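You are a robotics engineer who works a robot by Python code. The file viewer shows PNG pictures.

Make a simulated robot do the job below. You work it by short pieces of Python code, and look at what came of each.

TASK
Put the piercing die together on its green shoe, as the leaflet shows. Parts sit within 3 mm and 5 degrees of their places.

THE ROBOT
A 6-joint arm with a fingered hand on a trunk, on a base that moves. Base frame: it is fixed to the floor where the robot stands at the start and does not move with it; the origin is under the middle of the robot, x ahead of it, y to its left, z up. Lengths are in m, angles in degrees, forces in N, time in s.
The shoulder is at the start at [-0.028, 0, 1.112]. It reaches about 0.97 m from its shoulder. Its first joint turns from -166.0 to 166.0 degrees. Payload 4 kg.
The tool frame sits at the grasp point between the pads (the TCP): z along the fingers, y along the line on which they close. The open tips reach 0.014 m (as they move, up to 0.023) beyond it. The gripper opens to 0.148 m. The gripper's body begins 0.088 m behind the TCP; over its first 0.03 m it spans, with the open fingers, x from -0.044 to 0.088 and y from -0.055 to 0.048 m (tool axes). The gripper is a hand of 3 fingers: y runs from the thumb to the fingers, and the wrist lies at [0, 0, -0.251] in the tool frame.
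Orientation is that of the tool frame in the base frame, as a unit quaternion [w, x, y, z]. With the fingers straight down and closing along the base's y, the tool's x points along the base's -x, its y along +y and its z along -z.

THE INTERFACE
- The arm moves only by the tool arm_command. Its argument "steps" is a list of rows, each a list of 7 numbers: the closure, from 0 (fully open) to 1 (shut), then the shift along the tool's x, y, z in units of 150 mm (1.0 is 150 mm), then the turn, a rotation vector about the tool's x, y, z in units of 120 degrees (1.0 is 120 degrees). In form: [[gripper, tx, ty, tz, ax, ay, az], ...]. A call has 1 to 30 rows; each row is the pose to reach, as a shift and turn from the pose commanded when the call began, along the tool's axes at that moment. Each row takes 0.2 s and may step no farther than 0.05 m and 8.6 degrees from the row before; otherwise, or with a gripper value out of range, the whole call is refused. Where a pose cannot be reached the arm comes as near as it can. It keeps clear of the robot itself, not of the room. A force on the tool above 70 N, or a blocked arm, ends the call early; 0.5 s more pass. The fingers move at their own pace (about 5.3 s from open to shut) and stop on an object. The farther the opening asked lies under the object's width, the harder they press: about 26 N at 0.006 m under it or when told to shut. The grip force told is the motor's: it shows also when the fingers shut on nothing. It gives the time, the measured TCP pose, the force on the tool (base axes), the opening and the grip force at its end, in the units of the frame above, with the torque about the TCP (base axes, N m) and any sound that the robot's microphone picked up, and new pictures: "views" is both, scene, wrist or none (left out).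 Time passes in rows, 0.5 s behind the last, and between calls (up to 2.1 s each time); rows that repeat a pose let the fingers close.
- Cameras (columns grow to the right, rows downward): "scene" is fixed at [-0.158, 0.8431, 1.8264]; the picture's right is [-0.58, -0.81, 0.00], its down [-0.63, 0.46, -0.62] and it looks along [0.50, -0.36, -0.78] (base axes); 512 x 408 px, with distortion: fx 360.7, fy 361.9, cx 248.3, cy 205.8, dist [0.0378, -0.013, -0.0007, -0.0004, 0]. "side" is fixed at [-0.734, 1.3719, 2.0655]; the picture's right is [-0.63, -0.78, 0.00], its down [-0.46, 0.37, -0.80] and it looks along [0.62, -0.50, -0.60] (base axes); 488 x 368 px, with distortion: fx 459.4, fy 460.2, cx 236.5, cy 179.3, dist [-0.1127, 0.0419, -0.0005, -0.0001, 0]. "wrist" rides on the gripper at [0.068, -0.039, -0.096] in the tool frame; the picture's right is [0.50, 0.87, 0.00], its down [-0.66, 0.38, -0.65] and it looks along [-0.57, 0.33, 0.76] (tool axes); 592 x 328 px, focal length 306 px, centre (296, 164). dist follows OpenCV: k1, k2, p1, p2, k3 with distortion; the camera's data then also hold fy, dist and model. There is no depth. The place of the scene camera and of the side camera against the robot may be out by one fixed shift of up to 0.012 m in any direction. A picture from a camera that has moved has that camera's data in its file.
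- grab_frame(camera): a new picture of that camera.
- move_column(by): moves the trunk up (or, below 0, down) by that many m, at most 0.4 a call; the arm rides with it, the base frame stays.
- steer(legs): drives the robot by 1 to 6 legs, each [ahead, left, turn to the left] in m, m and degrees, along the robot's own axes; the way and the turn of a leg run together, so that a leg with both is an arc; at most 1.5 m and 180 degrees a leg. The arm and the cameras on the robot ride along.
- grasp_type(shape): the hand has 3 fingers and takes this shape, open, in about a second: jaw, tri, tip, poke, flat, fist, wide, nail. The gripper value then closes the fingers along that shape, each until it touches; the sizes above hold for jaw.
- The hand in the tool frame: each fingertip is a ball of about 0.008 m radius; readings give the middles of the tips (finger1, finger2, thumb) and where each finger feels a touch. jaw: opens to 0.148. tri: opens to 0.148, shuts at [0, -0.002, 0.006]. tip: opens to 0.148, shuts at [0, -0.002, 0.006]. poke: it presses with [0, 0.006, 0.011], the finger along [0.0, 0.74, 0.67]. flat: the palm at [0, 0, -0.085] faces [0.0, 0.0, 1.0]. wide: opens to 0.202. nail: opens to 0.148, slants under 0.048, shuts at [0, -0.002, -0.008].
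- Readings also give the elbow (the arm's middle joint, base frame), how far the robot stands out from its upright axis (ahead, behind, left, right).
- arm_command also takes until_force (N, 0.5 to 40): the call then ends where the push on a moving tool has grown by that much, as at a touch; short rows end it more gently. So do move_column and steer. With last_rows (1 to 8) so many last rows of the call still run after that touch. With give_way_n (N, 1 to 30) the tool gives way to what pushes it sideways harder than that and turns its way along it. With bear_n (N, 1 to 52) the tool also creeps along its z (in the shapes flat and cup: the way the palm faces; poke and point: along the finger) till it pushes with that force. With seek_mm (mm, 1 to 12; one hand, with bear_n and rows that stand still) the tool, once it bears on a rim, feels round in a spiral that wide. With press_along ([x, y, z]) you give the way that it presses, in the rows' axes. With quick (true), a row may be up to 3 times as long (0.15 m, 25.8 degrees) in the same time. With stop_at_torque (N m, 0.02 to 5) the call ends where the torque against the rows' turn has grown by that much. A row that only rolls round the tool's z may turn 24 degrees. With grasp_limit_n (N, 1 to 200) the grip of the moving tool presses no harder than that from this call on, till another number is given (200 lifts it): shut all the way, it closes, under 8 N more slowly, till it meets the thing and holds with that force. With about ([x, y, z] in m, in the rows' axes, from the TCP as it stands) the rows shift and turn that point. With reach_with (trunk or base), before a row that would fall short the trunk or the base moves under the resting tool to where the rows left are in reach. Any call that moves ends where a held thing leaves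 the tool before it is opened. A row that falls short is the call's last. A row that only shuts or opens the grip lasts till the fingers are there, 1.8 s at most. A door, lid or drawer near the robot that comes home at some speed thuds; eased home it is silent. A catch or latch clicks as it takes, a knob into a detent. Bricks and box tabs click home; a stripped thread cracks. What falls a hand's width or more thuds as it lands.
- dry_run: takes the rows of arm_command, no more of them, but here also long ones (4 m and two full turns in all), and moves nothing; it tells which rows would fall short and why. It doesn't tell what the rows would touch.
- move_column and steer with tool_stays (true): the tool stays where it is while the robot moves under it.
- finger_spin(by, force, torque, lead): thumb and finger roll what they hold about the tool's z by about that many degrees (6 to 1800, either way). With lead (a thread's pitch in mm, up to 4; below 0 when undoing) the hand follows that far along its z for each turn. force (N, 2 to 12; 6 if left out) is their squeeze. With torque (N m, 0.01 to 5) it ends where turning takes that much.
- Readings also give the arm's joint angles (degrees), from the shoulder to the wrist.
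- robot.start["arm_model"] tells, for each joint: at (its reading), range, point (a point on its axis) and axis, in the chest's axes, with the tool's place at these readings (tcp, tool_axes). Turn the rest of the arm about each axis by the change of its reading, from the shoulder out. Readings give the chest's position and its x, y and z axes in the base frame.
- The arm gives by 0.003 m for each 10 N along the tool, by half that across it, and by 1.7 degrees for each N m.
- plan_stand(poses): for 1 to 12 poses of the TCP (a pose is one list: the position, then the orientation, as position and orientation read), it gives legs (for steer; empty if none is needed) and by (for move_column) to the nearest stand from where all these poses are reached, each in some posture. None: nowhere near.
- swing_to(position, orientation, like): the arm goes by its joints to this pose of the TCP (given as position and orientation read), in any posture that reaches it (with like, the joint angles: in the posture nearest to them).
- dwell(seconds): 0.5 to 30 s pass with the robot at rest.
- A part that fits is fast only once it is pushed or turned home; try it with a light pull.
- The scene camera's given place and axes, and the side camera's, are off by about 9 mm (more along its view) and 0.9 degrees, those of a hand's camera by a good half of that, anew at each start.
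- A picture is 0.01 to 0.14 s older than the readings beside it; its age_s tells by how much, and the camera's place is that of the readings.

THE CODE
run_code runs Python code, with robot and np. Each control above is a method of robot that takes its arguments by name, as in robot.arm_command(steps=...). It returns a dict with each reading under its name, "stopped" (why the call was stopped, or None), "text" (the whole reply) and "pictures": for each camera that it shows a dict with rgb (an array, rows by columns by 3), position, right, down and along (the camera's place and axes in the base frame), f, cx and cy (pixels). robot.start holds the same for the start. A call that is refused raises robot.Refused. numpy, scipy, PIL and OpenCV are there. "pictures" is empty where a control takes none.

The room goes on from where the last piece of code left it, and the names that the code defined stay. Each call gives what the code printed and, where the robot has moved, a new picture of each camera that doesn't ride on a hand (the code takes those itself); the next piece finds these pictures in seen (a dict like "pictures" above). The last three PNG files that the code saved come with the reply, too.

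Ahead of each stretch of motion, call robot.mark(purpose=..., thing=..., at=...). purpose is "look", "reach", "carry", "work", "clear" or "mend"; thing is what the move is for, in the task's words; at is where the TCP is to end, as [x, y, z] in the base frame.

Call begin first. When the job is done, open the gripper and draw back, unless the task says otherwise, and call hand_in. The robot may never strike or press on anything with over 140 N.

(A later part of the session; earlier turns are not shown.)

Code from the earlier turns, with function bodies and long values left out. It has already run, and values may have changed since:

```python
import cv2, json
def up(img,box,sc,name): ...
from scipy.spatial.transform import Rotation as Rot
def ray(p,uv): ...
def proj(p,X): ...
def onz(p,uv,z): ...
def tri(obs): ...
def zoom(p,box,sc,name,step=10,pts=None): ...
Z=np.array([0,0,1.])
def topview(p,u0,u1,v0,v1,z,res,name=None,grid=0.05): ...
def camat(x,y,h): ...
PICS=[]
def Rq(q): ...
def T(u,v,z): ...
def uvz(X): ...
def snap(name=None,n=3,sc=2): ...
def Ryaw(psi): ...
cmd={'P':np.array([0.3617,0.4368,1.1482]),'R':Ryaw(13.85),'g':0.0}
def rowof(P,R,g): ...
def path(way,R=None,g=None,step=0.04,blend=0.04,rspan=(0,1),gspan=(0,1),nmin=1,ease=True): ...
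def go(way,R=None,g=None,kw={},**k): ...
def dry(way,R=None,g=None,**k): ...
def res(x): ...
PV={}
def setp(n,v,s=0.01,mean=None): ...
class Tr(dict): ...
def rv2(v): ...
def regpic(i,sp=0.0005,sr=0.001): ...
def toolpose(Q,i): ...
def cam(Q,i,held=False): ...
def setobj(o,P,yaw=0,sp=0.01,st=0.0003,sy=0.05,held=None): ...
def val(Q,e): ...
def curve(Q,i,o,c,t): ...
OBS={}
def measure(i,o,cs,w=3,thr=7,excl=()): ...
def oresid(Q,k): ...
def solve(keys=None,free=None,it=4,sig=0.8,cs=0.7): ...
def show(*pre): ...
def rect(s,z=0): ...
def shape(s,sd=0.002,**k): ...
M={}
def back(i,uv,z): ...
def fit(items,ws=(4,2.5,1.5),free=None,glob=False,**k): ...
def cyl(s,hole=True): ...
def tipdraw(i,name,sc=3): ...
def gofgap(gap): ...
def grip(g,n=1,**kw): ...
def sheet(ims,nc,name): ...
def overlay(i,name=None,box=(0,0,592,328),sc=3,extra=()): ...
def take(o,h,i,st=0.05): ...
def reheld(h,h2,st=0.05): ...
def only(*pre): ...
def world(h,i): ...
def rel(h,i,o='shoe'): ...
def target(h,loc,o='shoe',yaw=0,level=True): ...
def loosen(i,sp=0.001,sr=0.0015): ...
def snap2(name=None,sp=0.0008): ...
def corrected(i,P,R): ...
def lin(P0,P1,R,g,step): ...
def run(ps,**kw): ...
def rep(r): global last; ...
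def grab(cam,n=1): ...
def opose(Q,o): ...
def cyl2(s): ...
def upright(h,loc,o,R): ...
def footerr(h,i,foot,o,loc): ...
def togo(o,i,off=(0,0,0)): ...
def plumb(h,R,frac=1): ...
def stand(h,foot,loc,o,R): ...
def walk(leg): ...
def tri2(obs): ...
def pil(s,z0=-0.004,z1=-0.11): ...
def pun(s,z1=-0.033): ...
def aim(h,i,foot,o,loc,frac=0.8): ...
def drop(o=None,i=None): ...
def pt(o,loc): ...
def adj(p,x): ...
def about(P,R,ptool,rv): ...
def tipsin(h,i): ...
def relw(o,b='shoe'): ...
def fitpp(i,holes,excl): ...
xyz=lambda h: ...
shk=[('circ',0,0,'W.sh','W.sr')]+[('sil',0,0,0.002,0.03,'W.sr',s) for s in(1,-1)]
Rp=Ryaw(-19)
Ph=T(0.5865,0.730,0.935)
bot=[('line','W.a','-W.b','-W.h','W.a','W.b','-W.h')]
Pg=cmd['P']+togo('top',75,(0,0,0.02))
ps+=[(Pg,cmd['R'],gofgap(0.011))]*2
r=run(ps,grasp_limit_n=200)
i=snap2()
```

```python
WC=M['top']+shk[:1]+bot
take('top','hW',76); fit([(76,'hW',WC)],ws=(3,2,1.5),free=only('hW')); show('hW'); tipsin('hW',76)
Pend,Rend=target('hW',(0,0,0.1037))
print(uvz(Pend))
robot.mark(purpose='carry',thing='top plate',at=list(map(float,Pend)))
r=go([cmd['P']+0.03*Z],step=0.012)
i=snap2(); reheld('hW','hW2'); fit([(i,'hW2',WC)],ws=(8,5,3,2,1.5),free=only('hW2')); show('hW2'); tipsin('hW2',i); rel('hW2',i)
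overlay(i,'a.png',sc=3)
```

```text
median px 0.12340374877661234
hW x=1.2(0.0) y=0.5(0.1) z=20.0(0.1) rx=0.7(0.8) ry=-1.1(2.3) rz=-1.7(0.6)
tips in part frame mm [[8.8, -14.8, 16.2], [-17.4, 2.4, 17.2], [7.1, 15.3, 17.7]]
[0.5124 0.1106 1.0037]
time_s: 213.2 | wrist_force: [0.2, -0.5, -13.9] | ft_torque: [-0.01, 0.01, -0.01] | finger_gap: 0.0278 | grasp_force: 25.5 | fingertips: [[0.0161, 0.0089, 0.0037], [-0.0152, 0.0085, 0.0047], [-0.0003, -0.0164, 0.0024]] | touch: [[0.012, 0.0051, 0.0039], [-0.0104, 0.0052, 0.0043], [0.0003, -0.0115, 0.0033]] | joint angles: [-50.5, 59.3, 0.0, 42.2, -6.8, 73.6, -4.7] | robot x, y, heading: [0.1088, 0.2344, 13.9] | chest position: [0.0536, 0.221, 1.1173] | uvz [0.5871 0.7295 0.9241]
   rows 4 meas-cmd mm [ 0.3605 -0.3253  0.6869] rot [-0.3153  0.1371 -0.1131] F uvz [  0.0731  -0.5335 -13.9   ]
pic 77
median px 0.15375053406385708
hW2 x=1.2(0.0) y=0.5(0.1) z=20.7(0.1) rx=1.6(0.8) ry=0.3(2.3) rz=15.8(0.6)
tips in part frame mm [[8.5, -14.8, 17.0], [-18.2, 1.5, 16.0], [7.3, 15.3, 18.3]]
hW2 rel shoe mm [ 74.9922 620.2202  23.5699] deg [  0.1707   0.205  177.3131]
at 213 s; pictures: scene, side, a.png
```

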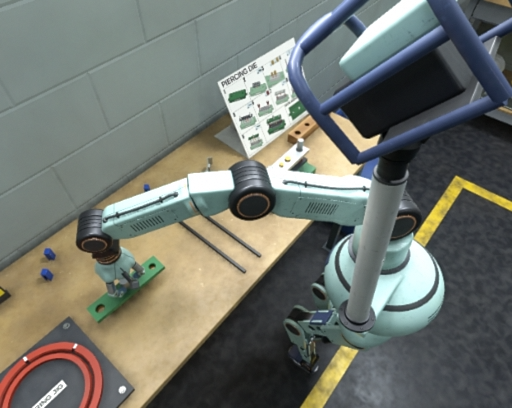

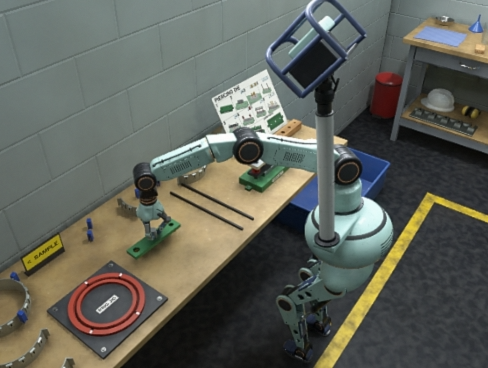

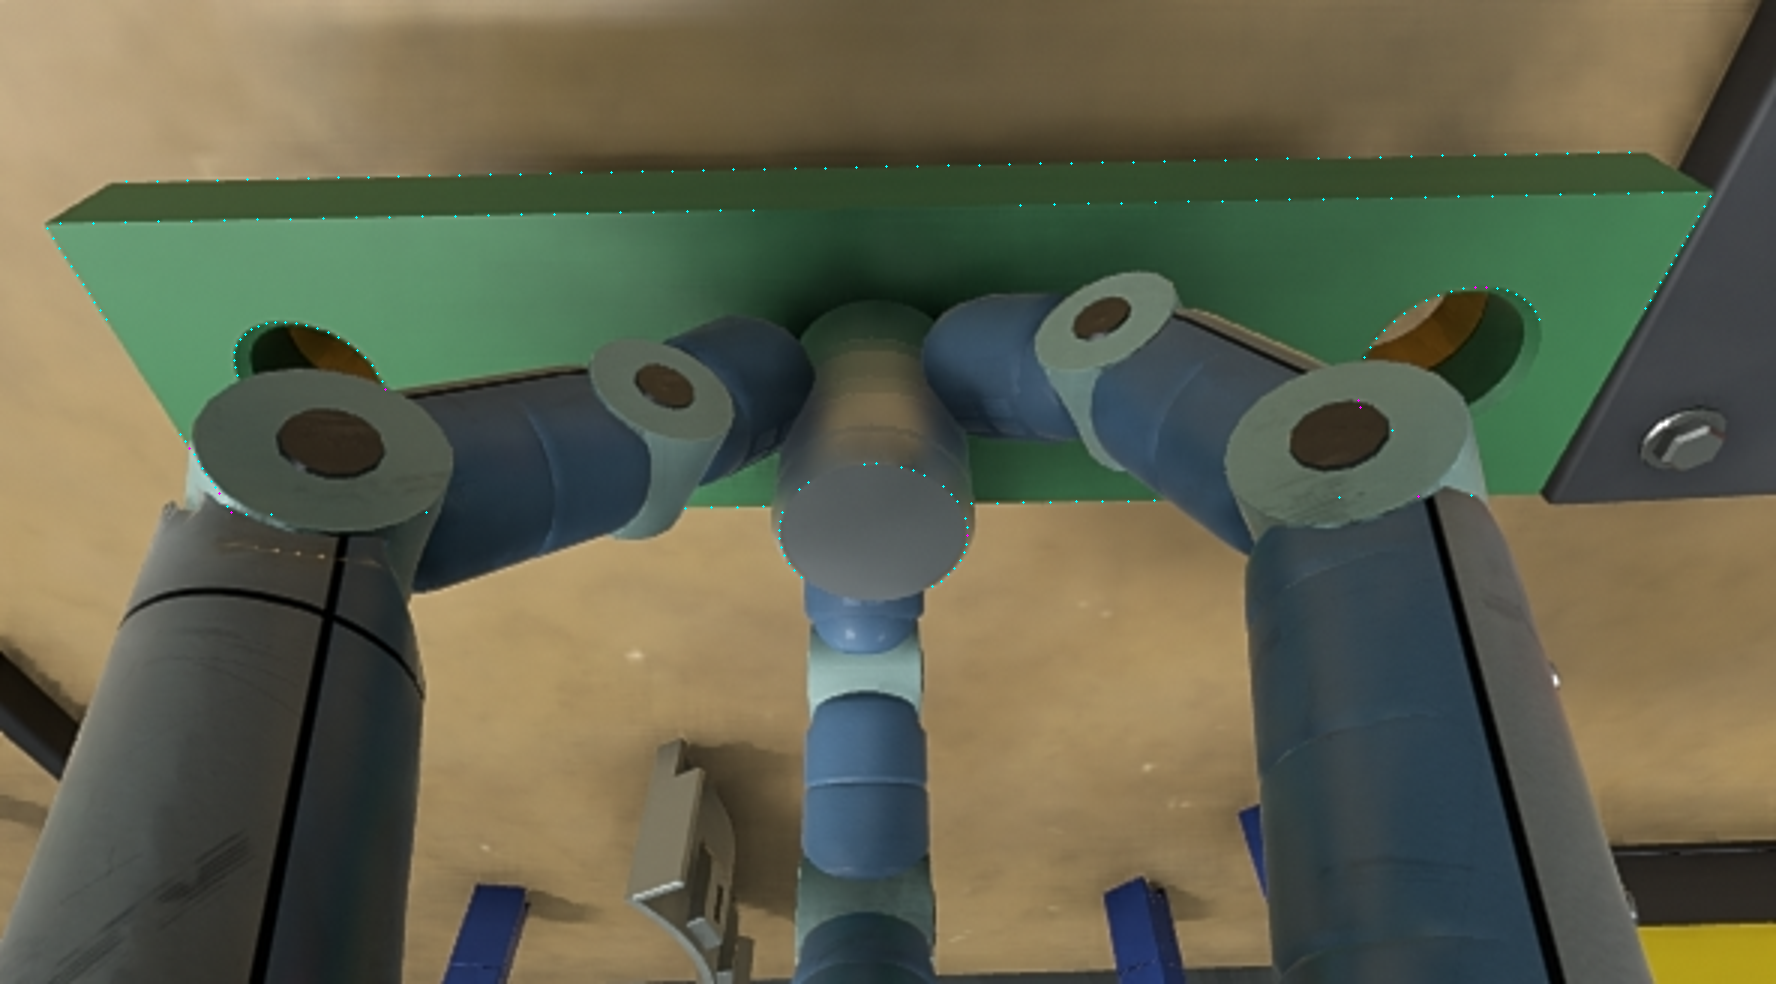

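```python
i=snap2(); reheld('hW2','hW3'); fit([(i,'hW3',WC)],ws=(5,3,2,1.5),free=only('hW3')); show('hW2','hW3'); rel('hW3',i)
Ph,Rh=target('hW3',(0,0,0.124+0.024+0.012))
print(uvz(Ph),Rot.from_matrix(Rh@cmd['R'].T).as_rotvec(degrees=True))
way=[T(0.575,0.715,0.97),T(0.525,0.42,1.078),T(0.5124,0.135,1.078),Ph]
ps=path(way,Rh,step=0.036,blend=0.06,rspan=(0.0,0.96))
for P,R,g in ps: print(uvz(P).round(3),Rot.from_matrix(R@cmd['R'].T).as_rotvec(degrees=True).round(1))
print(len(ps),robot.dry_run(steps=[rowof(*p) for p in ps])['text'])
```

```text
pic 78
median px 0.14517092843956889
hW2 x=1.2(0.0) y=0.5(0.1) z=20.7(0.1) rx=1.6(0.8) ry=0.3(2.3) rz=15.8(0.6)
hW3 x=1.2(0.0) y=0.5(0.1) z=20.7(0.1) rx=0.0(0.8) ry=-0.1(2.3) rz=-0.0(0.6)
hW3 rel shoe mm [ 74.9908 620.2257  23.5722] deg [  0.1776   0.2083 177.3117]
[0.5124 0.1107 1.0608] [  -0.0811    0.2236 -177.5066]
[0.585 0.727 0.932] [-0.   0.  -2.5]
[0.582 0.724 0.941] [-0.   0.  -5.3]
[0.579 0.72  0.953] [-0.   0.  -8.6]
[0.576 0.713 0.965] [ -0.    0.  -12.6]
[0.572 0.699 0.975] [ -0.    0.  -17.4]
[0.569 0.68  0.983] [ -0.    0.  -23.1]
[0.565 0.658 0.991] [ -0.    0.  -29.5]
[0.561 0.634 1.   ] [ -0.    0.  -36.6]
[0.557 0.608 1.009] [ -0.    0.1 -44.2]
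[0.552 0.582 1.019] [ -0.    0.1 -52.1]
[0.548 0.554 1.029] [ -0.    0.1 -60.2]
[0.543 0.526 1.039] [ -0.    0.1 -68.3]
[0.538 0.499 1.049] [ -0.    0.1 -76.4]
[0.534 0.471 1.059] [ -0.    0.1 -84.4]
[0.53  0.444 1.068] [ -0.    0.1 -92.5]
[0.526 0.415 1.073] [  -0.     0.1 -100.5]
[0.524 0.386 1.077] [  -0.     0.1 -108.5]
[0.522 0.356 1.078] [  -0.1    0.1 -116.6]
[0.521 0.326 1.078] [  -0.1    0.2 -124.8]
[0.52  0.297 1.078] [  -0.1    0.2 -132.8]
[0.518 0.268 1.078] [  -0.1    0.2 -140.7]
[0.517 0.24  1.078] [  -0.1    0.2 -148.3]
[0.516 0.214 1.078] [  -0.1    0.2 -155.4]
[0.515 0.191 1.078] [  -0.1    0.2 -161.8]
[0.514 0.17  1.078] [  -0.1    0.2 -167.5]
[0.513 0.152 1.078] [  -0.1    0.2 -172.3]
[0.513 0.138 1.076] [  -0.1    0.2 -176.3]
[0.512 0.127 1.072] [  -0.1    0.2 -177.5]
[0.512 0.118 1.066] [  -0.1    0.2 -177.5]
[0.512 0.111 1.061] [  -0.1    0.2 -177.5]
30 every row is in reach
fingertips at the last pose, as now bent (base frame): [[0.483, 0.219, 1.057], [0.454, 0.229, 1.057], [0.475, 0.247, 1.058]]
at 213 s; pictures: scene, side
```

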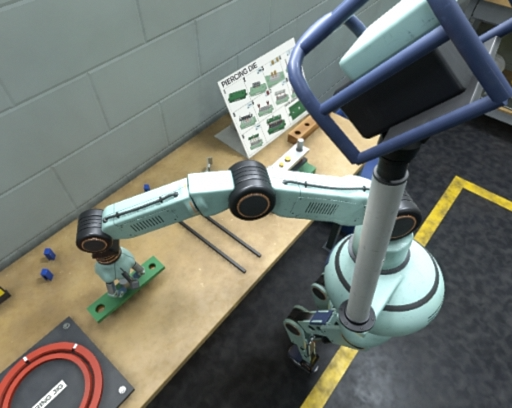

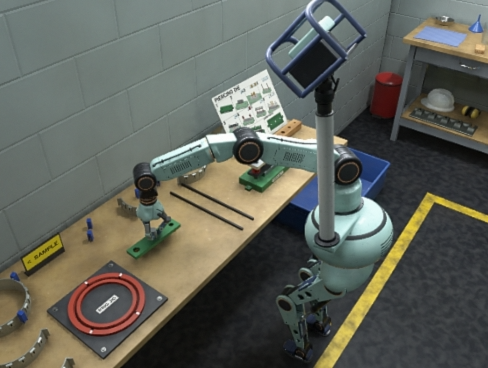

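```python
r=run(ps)
i=snap2(); reheld('hW3','hW4'); 
PICS[i]['excl']=[(60,122,153,180),(408,119,497,180)]
fit([(i,'hW4',WC)],ws=(8,5,3,2,1.5),free=only('hW4')); show('hW4'); tipsin('hW4',i); rel('hW4',i)
overlay(i,'a.png',sc=3,extra=[('pp3',rect('P')),('shoe',rect('S')),('pB',pil('Q',-0.004,-0.044)),('pS',pil('R',-0.004,-0.044))])
```

```text
time_s: 220.4 | wrist_force: [0.7, 0.5, -14.2] | ft_torque: [-0.03, 0.0, 0.03] | finger_gap: 0.0267 | grasp_force: 25.8 | fingertips: [[0.0163, 0.0098, 0.0056], [-0.0152, 0.0088, 0.0041], [-0.0003, -0.0164, 0.0024]] | touch: [[0.0121, 0.0065, 0.0058], [-0.0104, 0.0063, 0.0038], [-0.0002, -0.0109, 0.0034]] | joint angles: [14.6, -1.0, 0.0, 118.0, 2.6, 55.0, 104.6] | robot x, y, heading: [0.1088, 0.2344, 13.9] | chest position: [0.0534, 0.2206, 1.1171] | uvz [0.5122 0.111  1.0608]
   rows 30 meas-cmd mm [-0.1967  0.2917  0.0466] rot [-0.0028  0.0437 -0.1749] F uvz [  0.8002   0.3158 -14.2   ]
pic 79
median px 0.1838367874174351
hW4 x=1.4(0.0) y=0.6(0.1) z=19.7(0.1) rx=8.6(0.9) ry=13.2(3.0) rz=-4.1(0.6)
tips in part frame mm [[8.0, -15.4, 14.3], [-18.7, 1.4, 15.4], [6.9, 15.6, 17.3]]
hW4 rel shoe mm [  0.6869  -0.6139 161.1307] deg [ 0.4897  0.8095 -0.4254]
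at 220 s; pictures: scene, side, a.png
```

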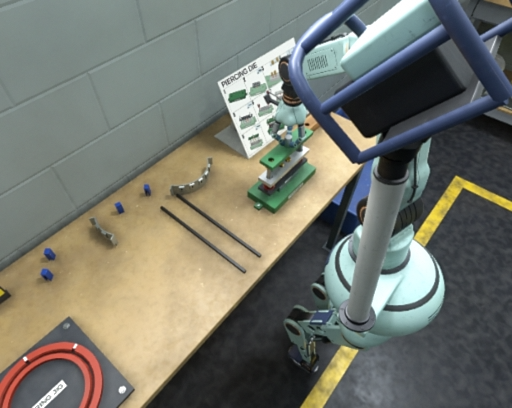

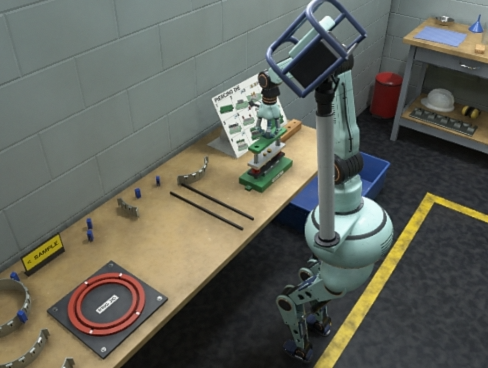

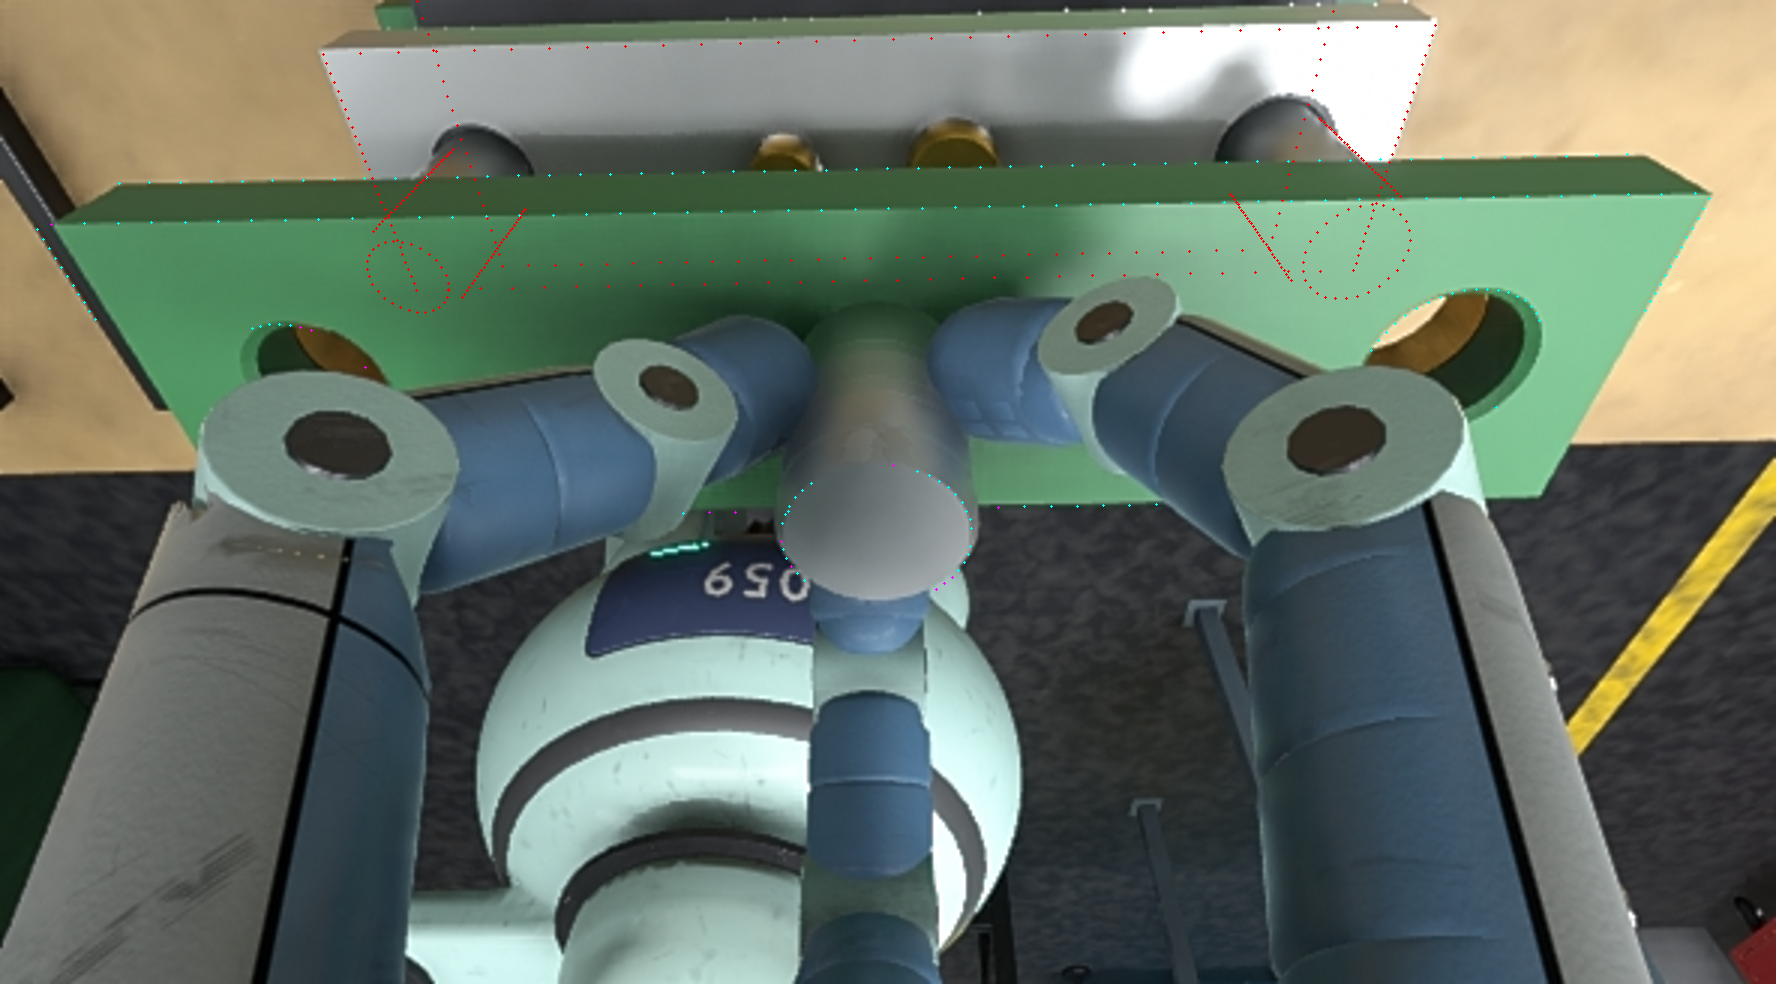

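```python
drop('hW4'); reheld('hW3','hW4')
print(PICS[79]['mask'].shape, M.keys())
# hand-drawn finger mask for this grip
mk=np.zeros((328,592),np.uint8)
for poly in ([(190,470),(200,410),(250,372),(330,362),(410,385),(585,358),(610,332),(680,335),(740,308),(800,325),(826,380),(790,450),(715,495),(680,545),(440,610),(430,984),(0,984),(0,900),(160,495)],
             [(918,365),(945,310),(1000,288),(1070,290),(1130,268),(1185,300),(1320,365),(1400,360),(1470,410),(1495,500),(1650,984),(1235,984),(1235,560),(1090,460),(950,440)],
             [(795,600),(940,600),(950,984),(790,984)]):
    cv2.fillPoly(mk,[np.round(np.array(poly)/3).astype(np.int32)],1)
MKW=mk; PICS[79]['mask']=mk.astype(PICS[79]['mask'].dtype); PICS[79]['excl']=[]
fit([(79,'hW4',WC)],ws=(3,2,1.5),free=only('hW4'),thr=5); show('hW4')
print([k[2] for k in OBS if k[1]=='pp3'][:12])
ppc=[rect('P')[0],rect('P')[2],rect('P')[3]]
fit([(79,'pp3',ppc)],ws=(3,2,1.5),free=only('c79'),excl=[(0,52,592,328)]); show('c79')
rel('hW4',79); relw('pp3'); relw('pB'); relw('pS')
footerr('hW4',79,(0,-0.0851,-0.024),'pB',(0,0,0)); footerr('hW4',79,(0,0.0851,-0.024),'pS',(0,0,0))
overlay(79,'a.png',box=(0,0,592,210),sc=3,extra=[('pB',pil('Q',-0.004,-0.044)+[('circ',0,0,-0.0443,'Q.r')]),('pS',pil('R',-0.004,-0.044)+[('circ',0,0,-0.0443,'R.r')])])
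```

```text
(328, 592) dict_keys(['shoe', 'pp', 'blk', 'dow', 'btnA', 'sprA', 'sprB', 'btnB', 'str', 'top'])
median px 0.154030999155489
hW4 x=1.1(0.0) y=1.1(0.1) z=21.0(0.1) rx=-1.2(0.7) ry=9.6(2.1) rz=-0.2(0.6)
[('line', 'P.a', '-P.b', 0, 'P.a', 'P.b', 0), ('line', '-P.a', '-P.b', 0, '-P.a', 'P.b', 0), ('line', '-P.a', '-P.b', 0, 'P.a', '-P.b', 0), ('circ', 0, 'P.v1', 0, 'P.r1'), ('circ', 0, 'P.v2', 0, 'P.r2'), ('line', 'P.a', '-P.b', 0, 'P.a', 'P.b', 0), ('line', '-P.a', '-P.b', 0, '-P.a', 'P.b', 0), ('circ', 0, 'P.v1', 0, 'P.r1'), ('circ', 0, 'P.v2', 0, 'P.r2'), ('line', 'P.a', '-P.b', 0, 'P.a', 'P.b', 0), ('line', '-P.a', '-P.b', 0, 'P.a', '-P.b', 0), ('circ', 0, 'P.v2', 0, 'P.r2')]
median px 0.13027508497486767
c79 x=-1.1(0.1) rx=-0.2(1.2) y=-0.1(0.2) ry=0.3(1.3) z=-0.7(0.2) rz=-0.6(0.8)
hW4 rel shoe mm [ -0.9359  -1.0336 159.0881] deg [-0.0829  0.6175 -0.2378]
pp3 rel shoe [ 0.2275 -0.3193 79.7025] [-0.1477 -0.0031  0.0623]
pB rel shoe [  0.4406 -86.1092 124.0015] [-0.0785 -0.0337 -0.1922]
pS rel shoe [ -0.293   84.8539 124.0317] [-0.1715 -0.0653 -0.1906]
to go mm [  1.9881   0.0633 -11.2129]
to go mm [  0.5469   0.8232 -10.9328]
at 220 s; pictures: a.png
```

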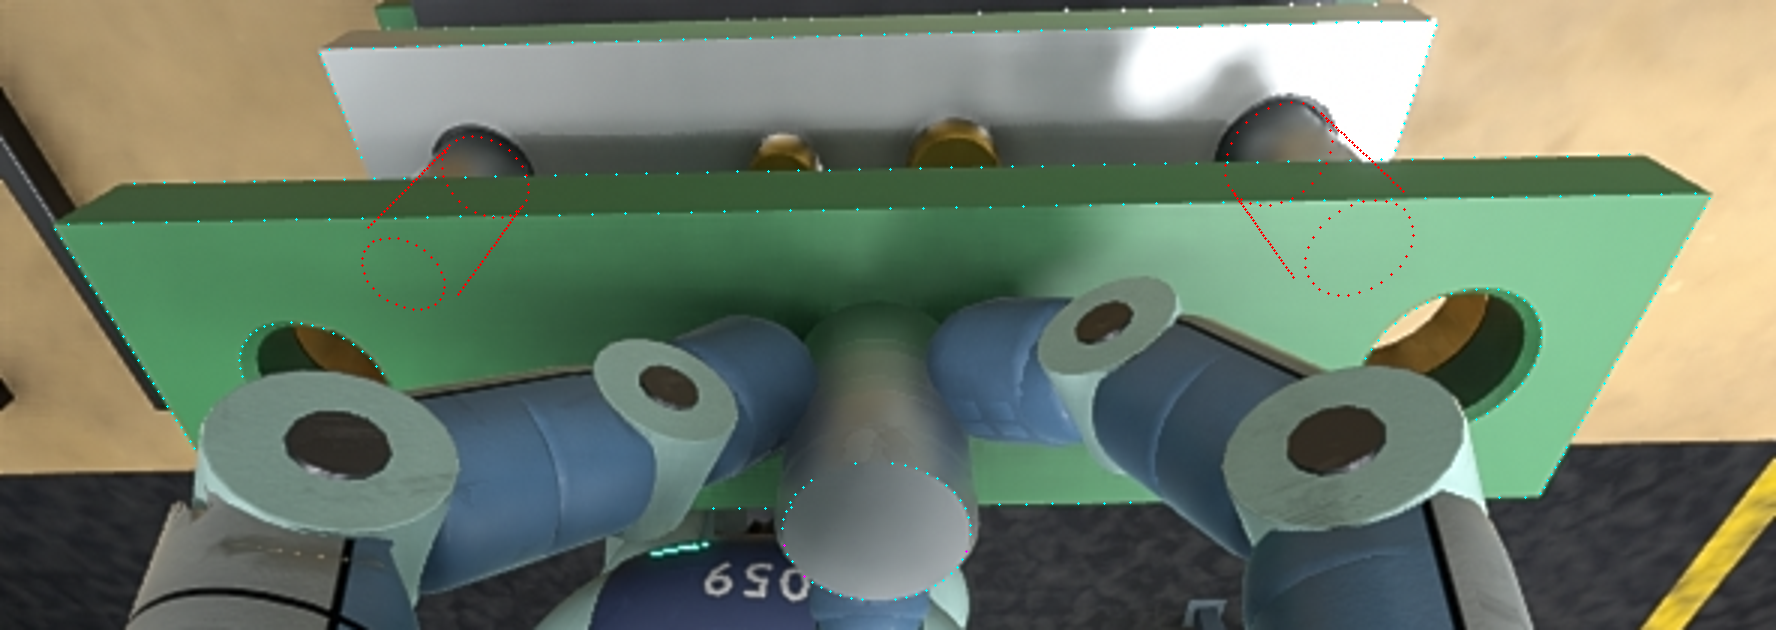

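```python
P1,R1=corrected(79,*target('hW4',(0.0001,-0.0004,0.153),yaw=0.1))
P2,_=corrected(79,*target('hW4',(0.0001,-0.0002,0.1007),yaw=0.1))
print(uvz(P1-cmd['P'])*1000,uvz(Rot.from_matrix(R1@cmd['R'].T).as_rotvec(degrees=True)))
robot.mark(purpose='carry',thing='top plate',at=list(map(float,P2+0.002*Z)))
ps=path([P1],R1,step=0.004,ease=False)+lin(P1,P2,R1,cmd['g'],0.005)
r=run(ps,until_force=14)
print(r['stopped'])
i=snap2(); PICS[i]['mask']=MKW.astype(PICS[i]['mask'].dtype); reheld('hW4','hW5')
fit([(i,'hW5',WC)],ws=(6,4,3,2,1.5),free=only('hW5'),thr=5); show('hW5'); rel('hW5',i)
overlay(i,'a.png',sc=3,extra=[('pp3',rect('P')[:1]),('pB',pil('Q',-0.004,-0.02)),('pS',pil('R',-0.004,-0.02))])
```

```text
[ 0.7994  0.6023 -6.0911] [ 0.0855 -0.6171  0.3379]
time_s: 223.2 | wrist_force: [-0.6, -0.2, -8.6] | ft_torque: [0.02, 0.0, 0.02] | finger_gap: 0.0264 | grasp_force: 26.0 | fingertips: [[0.0163, 0.0098, 0.0056], [-0.0152, 0.0088, 0.0041], [0.0005, -0.0168, 0.0044]] | touch: [[0.0121, 0.0069, 0.0046], [-0.0102, 0.0065, 0.0045], [-0.0001, -0.0111, 0.0028]] | joint angles: [14.1, 3.7, 0.0, 122.7, 3.2, 45.1, 103.8] | robot x, y, heading: [0.1088, 0.2344, 13.9] | chest position: [0.0531, 0.2205, 1.1172] | uvz [0.5135 0.1112 1.0058]
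   rows 13 meas-cmd mm [ 0.2873 -0.3104  3.4377] rot [-0.1367 -0.0637  0.0691] F uvz [-0.6306 -0.0489 -8.6   ]
None
pic 80
median px 0.13779453490851906
hW5 x=1.0(0.0) y=0.9(0.1) z=20.9(0.1) rx=2.4(0.7) ry=-1.1(2.2) rz=-2.8(0.6)
hW5 rel shoe mm [  1.0491   0.5745 103.7137] deg [ 0.0138 -0.1041  0.2028]
at 223 s; pictures: scene, side, a.png
```

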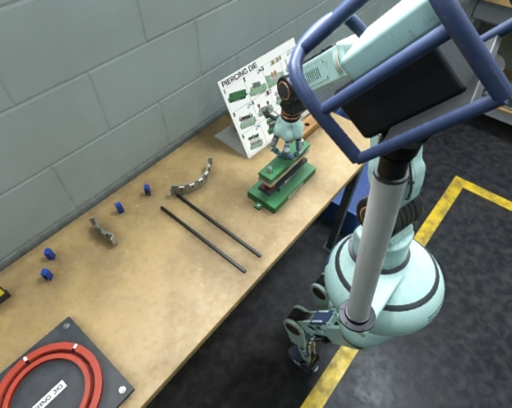

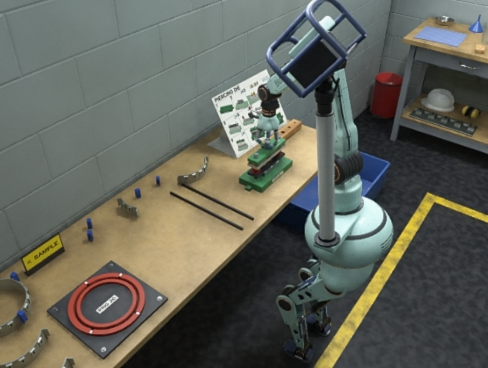

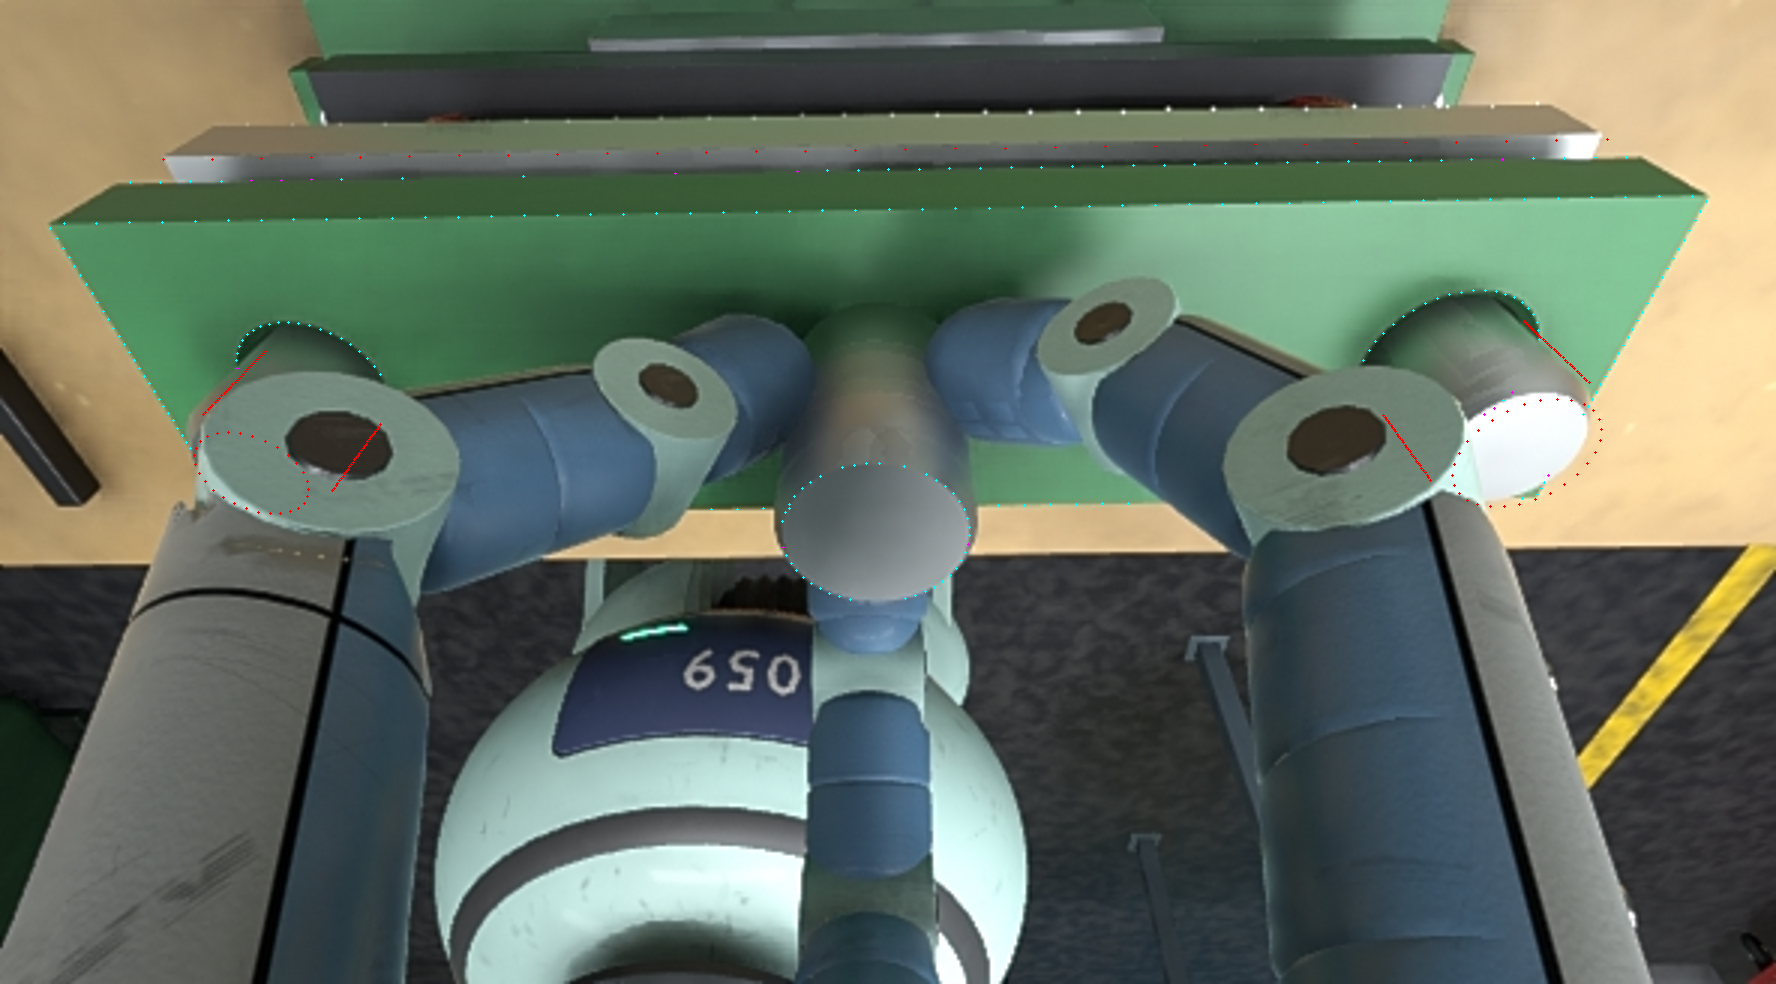

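```python
zoom(PICS[23],(330,0,592,200),6,'a.png',step=10)
zoom(PICS[28],(400,0,592,130),8,'b.png',step=10)
zoom(PICS[52],(0,0,592,328),3,'c.png',step=20)
```

```text
at 223 s; pictures: a.png, b.png, c.png
```

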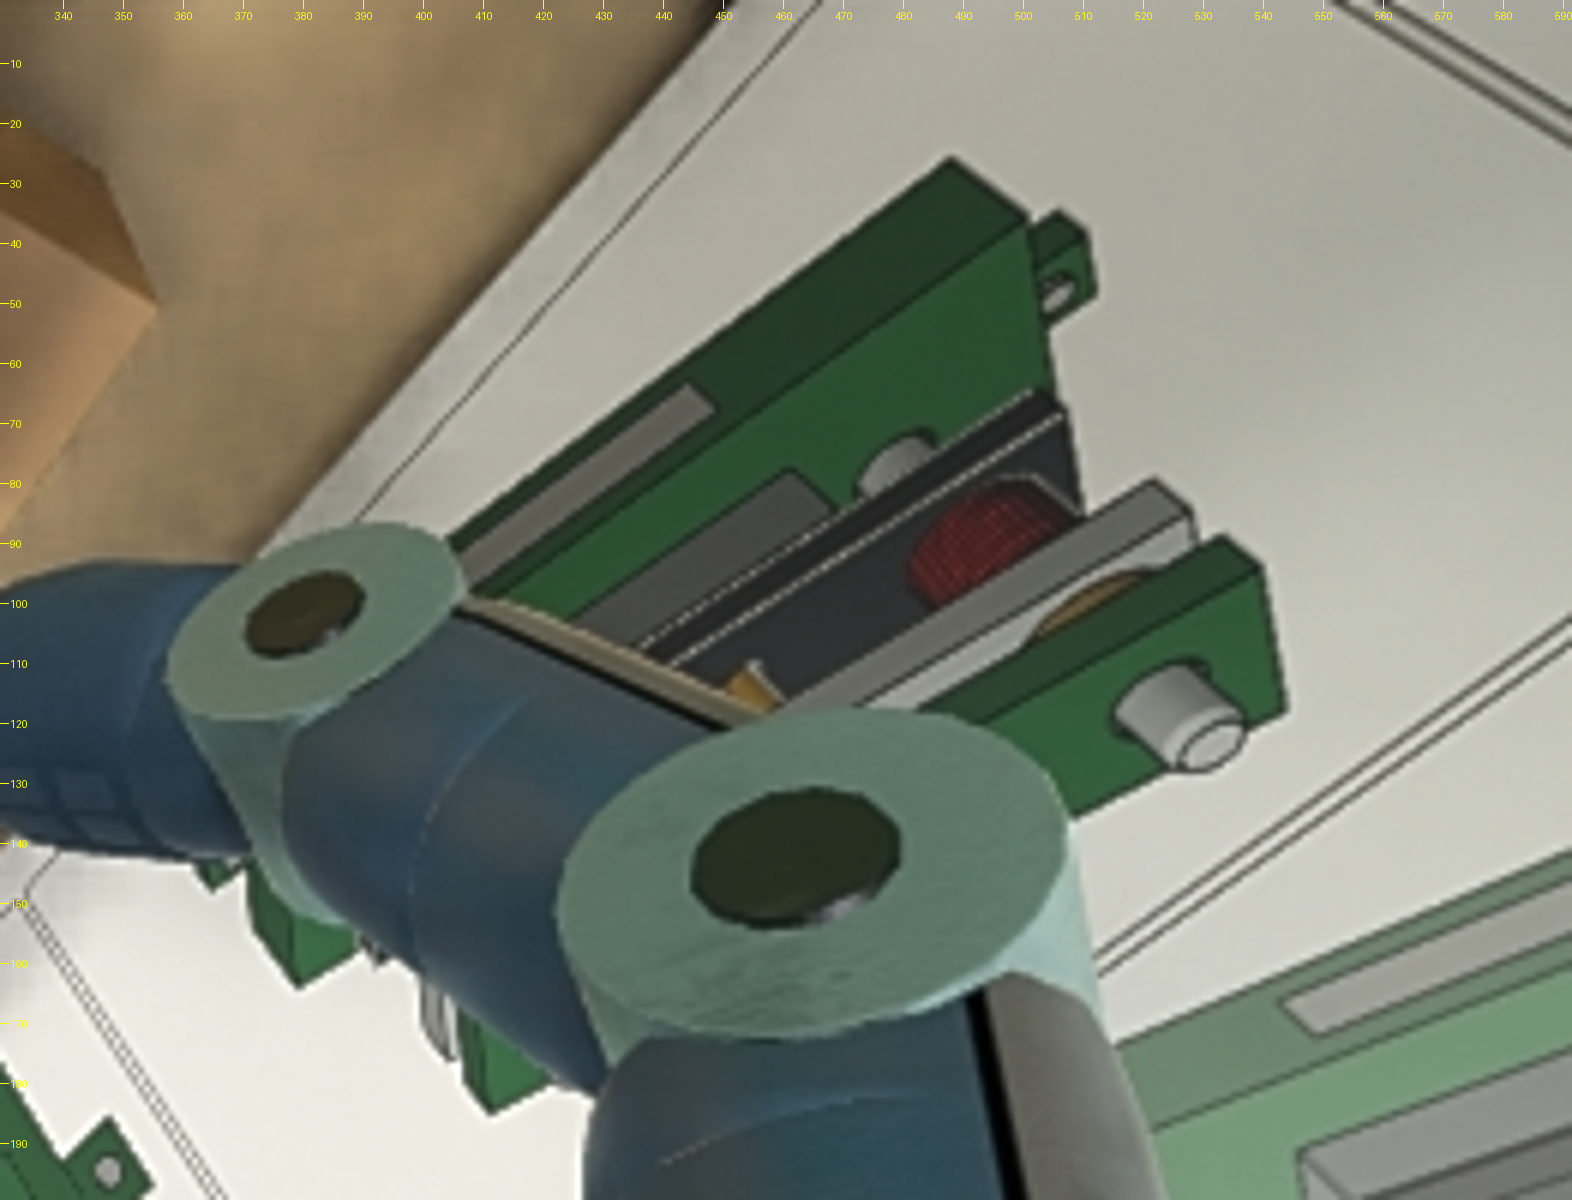

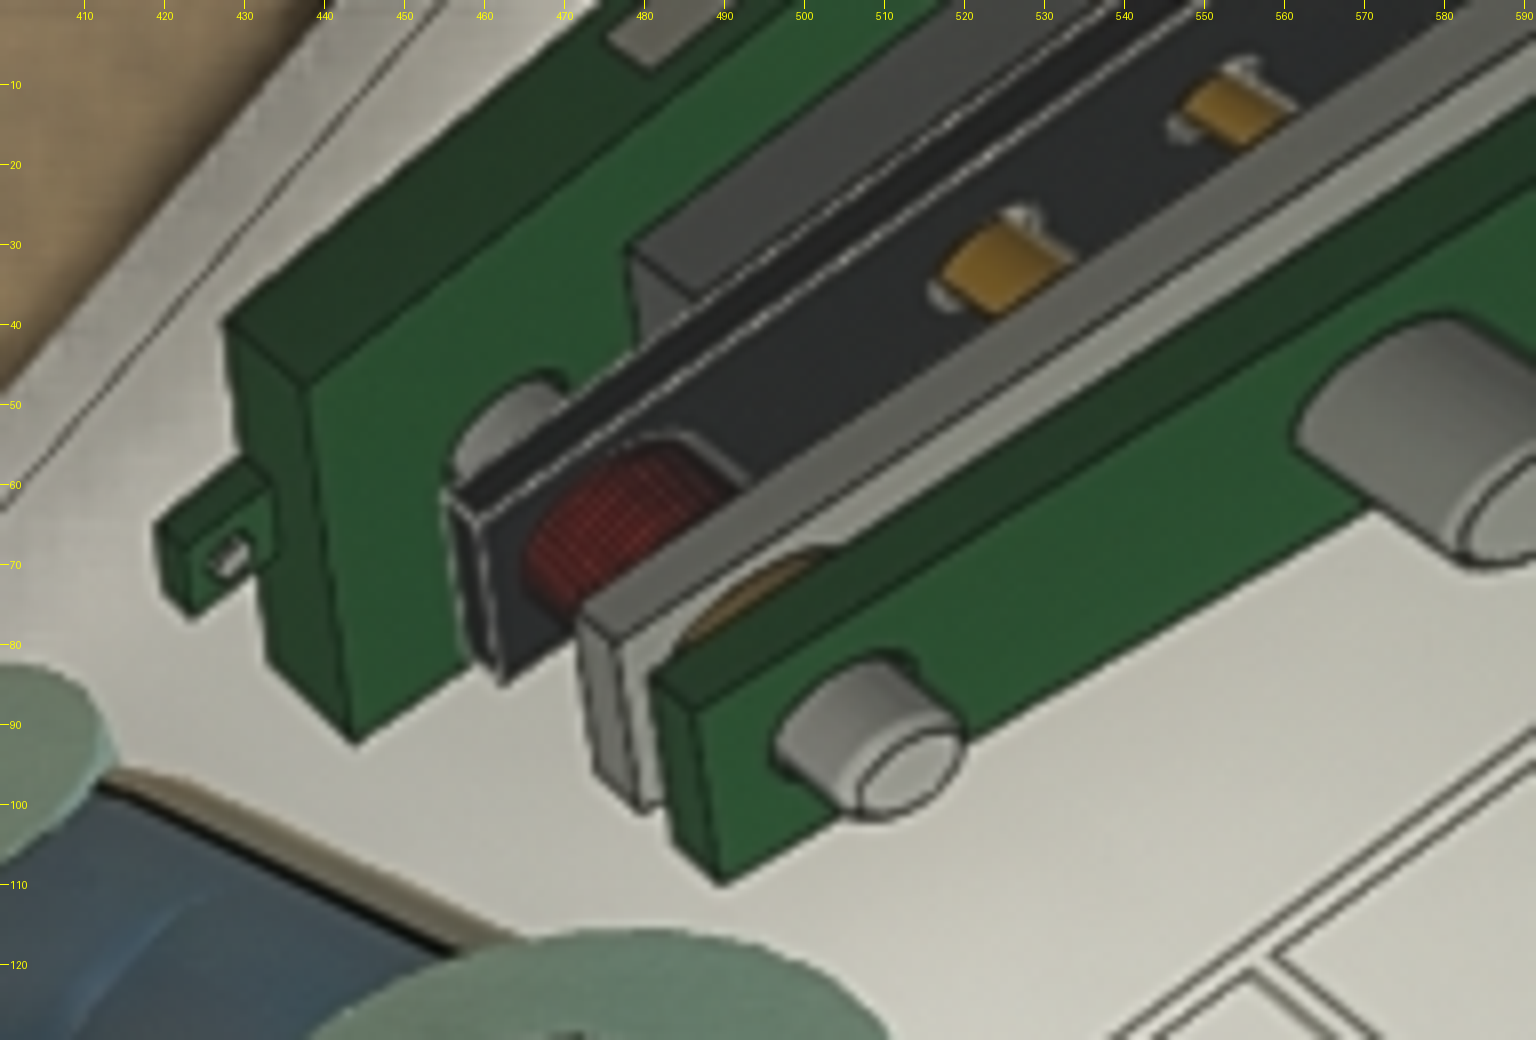

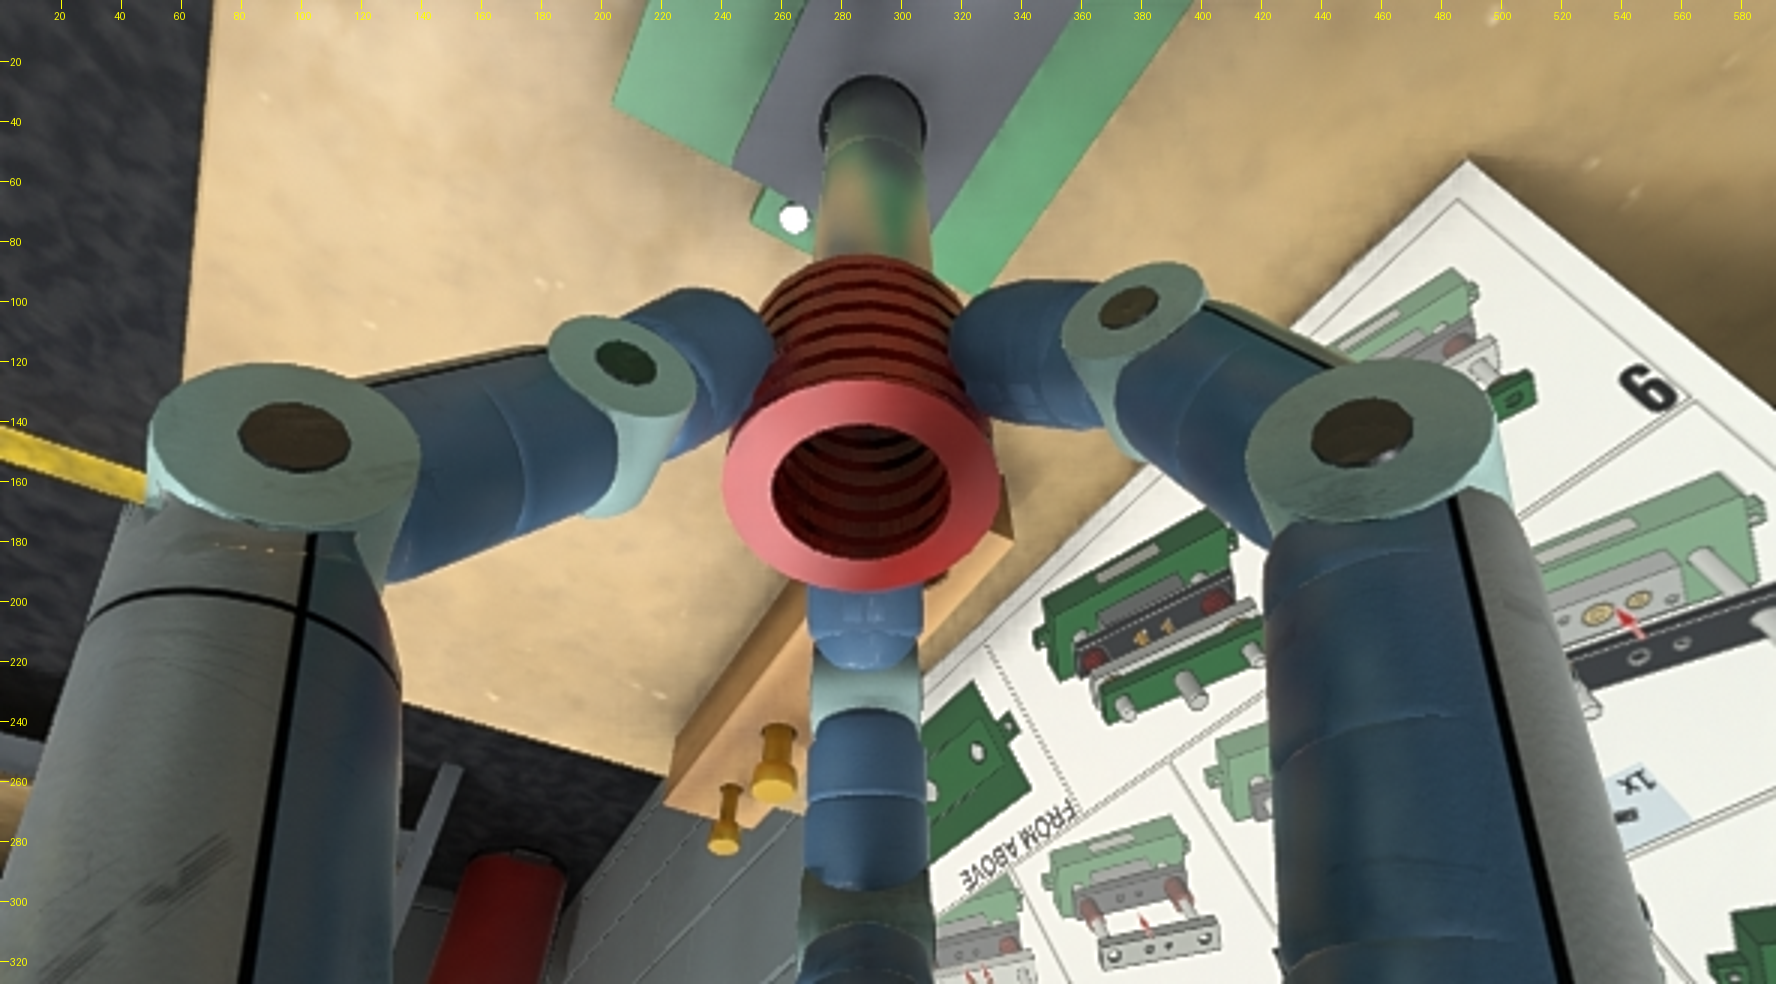

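```python
Pc=cmd['P']+0.135*Z
robot.mark(purpose='clear',thing='top plate',at=list(map(float,Pc)))
go_=gofgap(0.044)
ps=[(cmd['P'],cmd['R'],go_)]
up=path([Pc],step=0.03); n=len(up)
ps+=[(P,R,go_+(gofgap(0.085)-go_)*(k+1)/n) for k,(P,R,g) in enumerate(up)]
r=run(ps); print(r['text'])
i=snap2()
Ps,Rs=opose(PV,'shoe'); setobj('top2',Ps+np.array([0,0,0.1037]),0.2,st=0.01)
fit([(i,'top2',rect('W')+shk[:1])],ws=(3,2,1.5),free=only('top2'),thr=6); relw('top2')
overlay(i,'a.png',sc=3,extra=[('shoe',rect('S')),('pB',pil('Q')[:1]),('pS',pil('R')[:1])])
zoom(PICS[i],(130,0,460,110),5,'b.png',step=20)
zoom(grab('scene',6),(200,90,360,240),6,'c.png',step=20)
```

```text
time_s: 226.6 | wrist_force: [-0.2, 0.7, -0.4] | ft_torque: [0.03, -0.02, 0.0] | finger_gap: 0.0823 | grasp_force: 0.0 | fingertips: [[0.0431, 0.0236, 0.0053], [-0.0426, 0.0234, 0.0065], [-0.0006, -0.0487, 0.0062]] | joint angles: [14.6, -6.0, 0.0, 110.2, 2.5, 67.1, 104.7] | robot x, y, heading: [0.1088, 0.2344, 13.9] | chest position: [0.053, 0.2212, 1.1164] | uvz [0.5137 0.1146 1.1378]
   rows 7 meas-cmd mm [0.5277 3.1338 0.4377] rot [-0.1367 -0.0637  0.0691] F uvz [-0.0247  0.7276 -0.4   ]
time_s: 226.6
position: [0.4707, 0.2355, 1.1378]
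orientation: [-0.003, 0.99, -0.14, 0.005]
wrist_force: [-0.2, 0.7, -0.4]
ft_torque: [0.03, -0.02, 0.0]
finger_gap: 0.0823
grasp_force: 0.0
shape: jaw
fingertips: [[0.0431, 0.0236, 0.0053], [-0.0426, 0.0234, 0.0065], [-0.0006, -0.0487, 0.0062]]
joint angles: [14.6, -6.0, 0.0, 110.2, 2.5, 67.1, 104.7]
elbow: [0.132, 0.2421, 1.4853]
joints allow a turn about the tool's z of: [60.0, -270.0]
trunk travel left (down, up): [-0.263, 0.054]
robot x, y, heading: [0.1088, 0.2344, 13.9]
stands out: [0.458, 0.286, 0.336, 0.26]
chest position: [0.053, 0.2212, 1.1164]
chest axes: [[0.9606, 0.2376, -0.144], [-0.2401, 0.9708, 0.0], [0.1398, 0.0345, 0.9896]]
pic 81
median px 0.07447749972762568
top2 rel shoe [  1.8659  -0.1473 104.4849] [ 0.0123 -0.0632  0.1367]
at 227 s; pictures: scene, side, a.png, b.png, c.png
```

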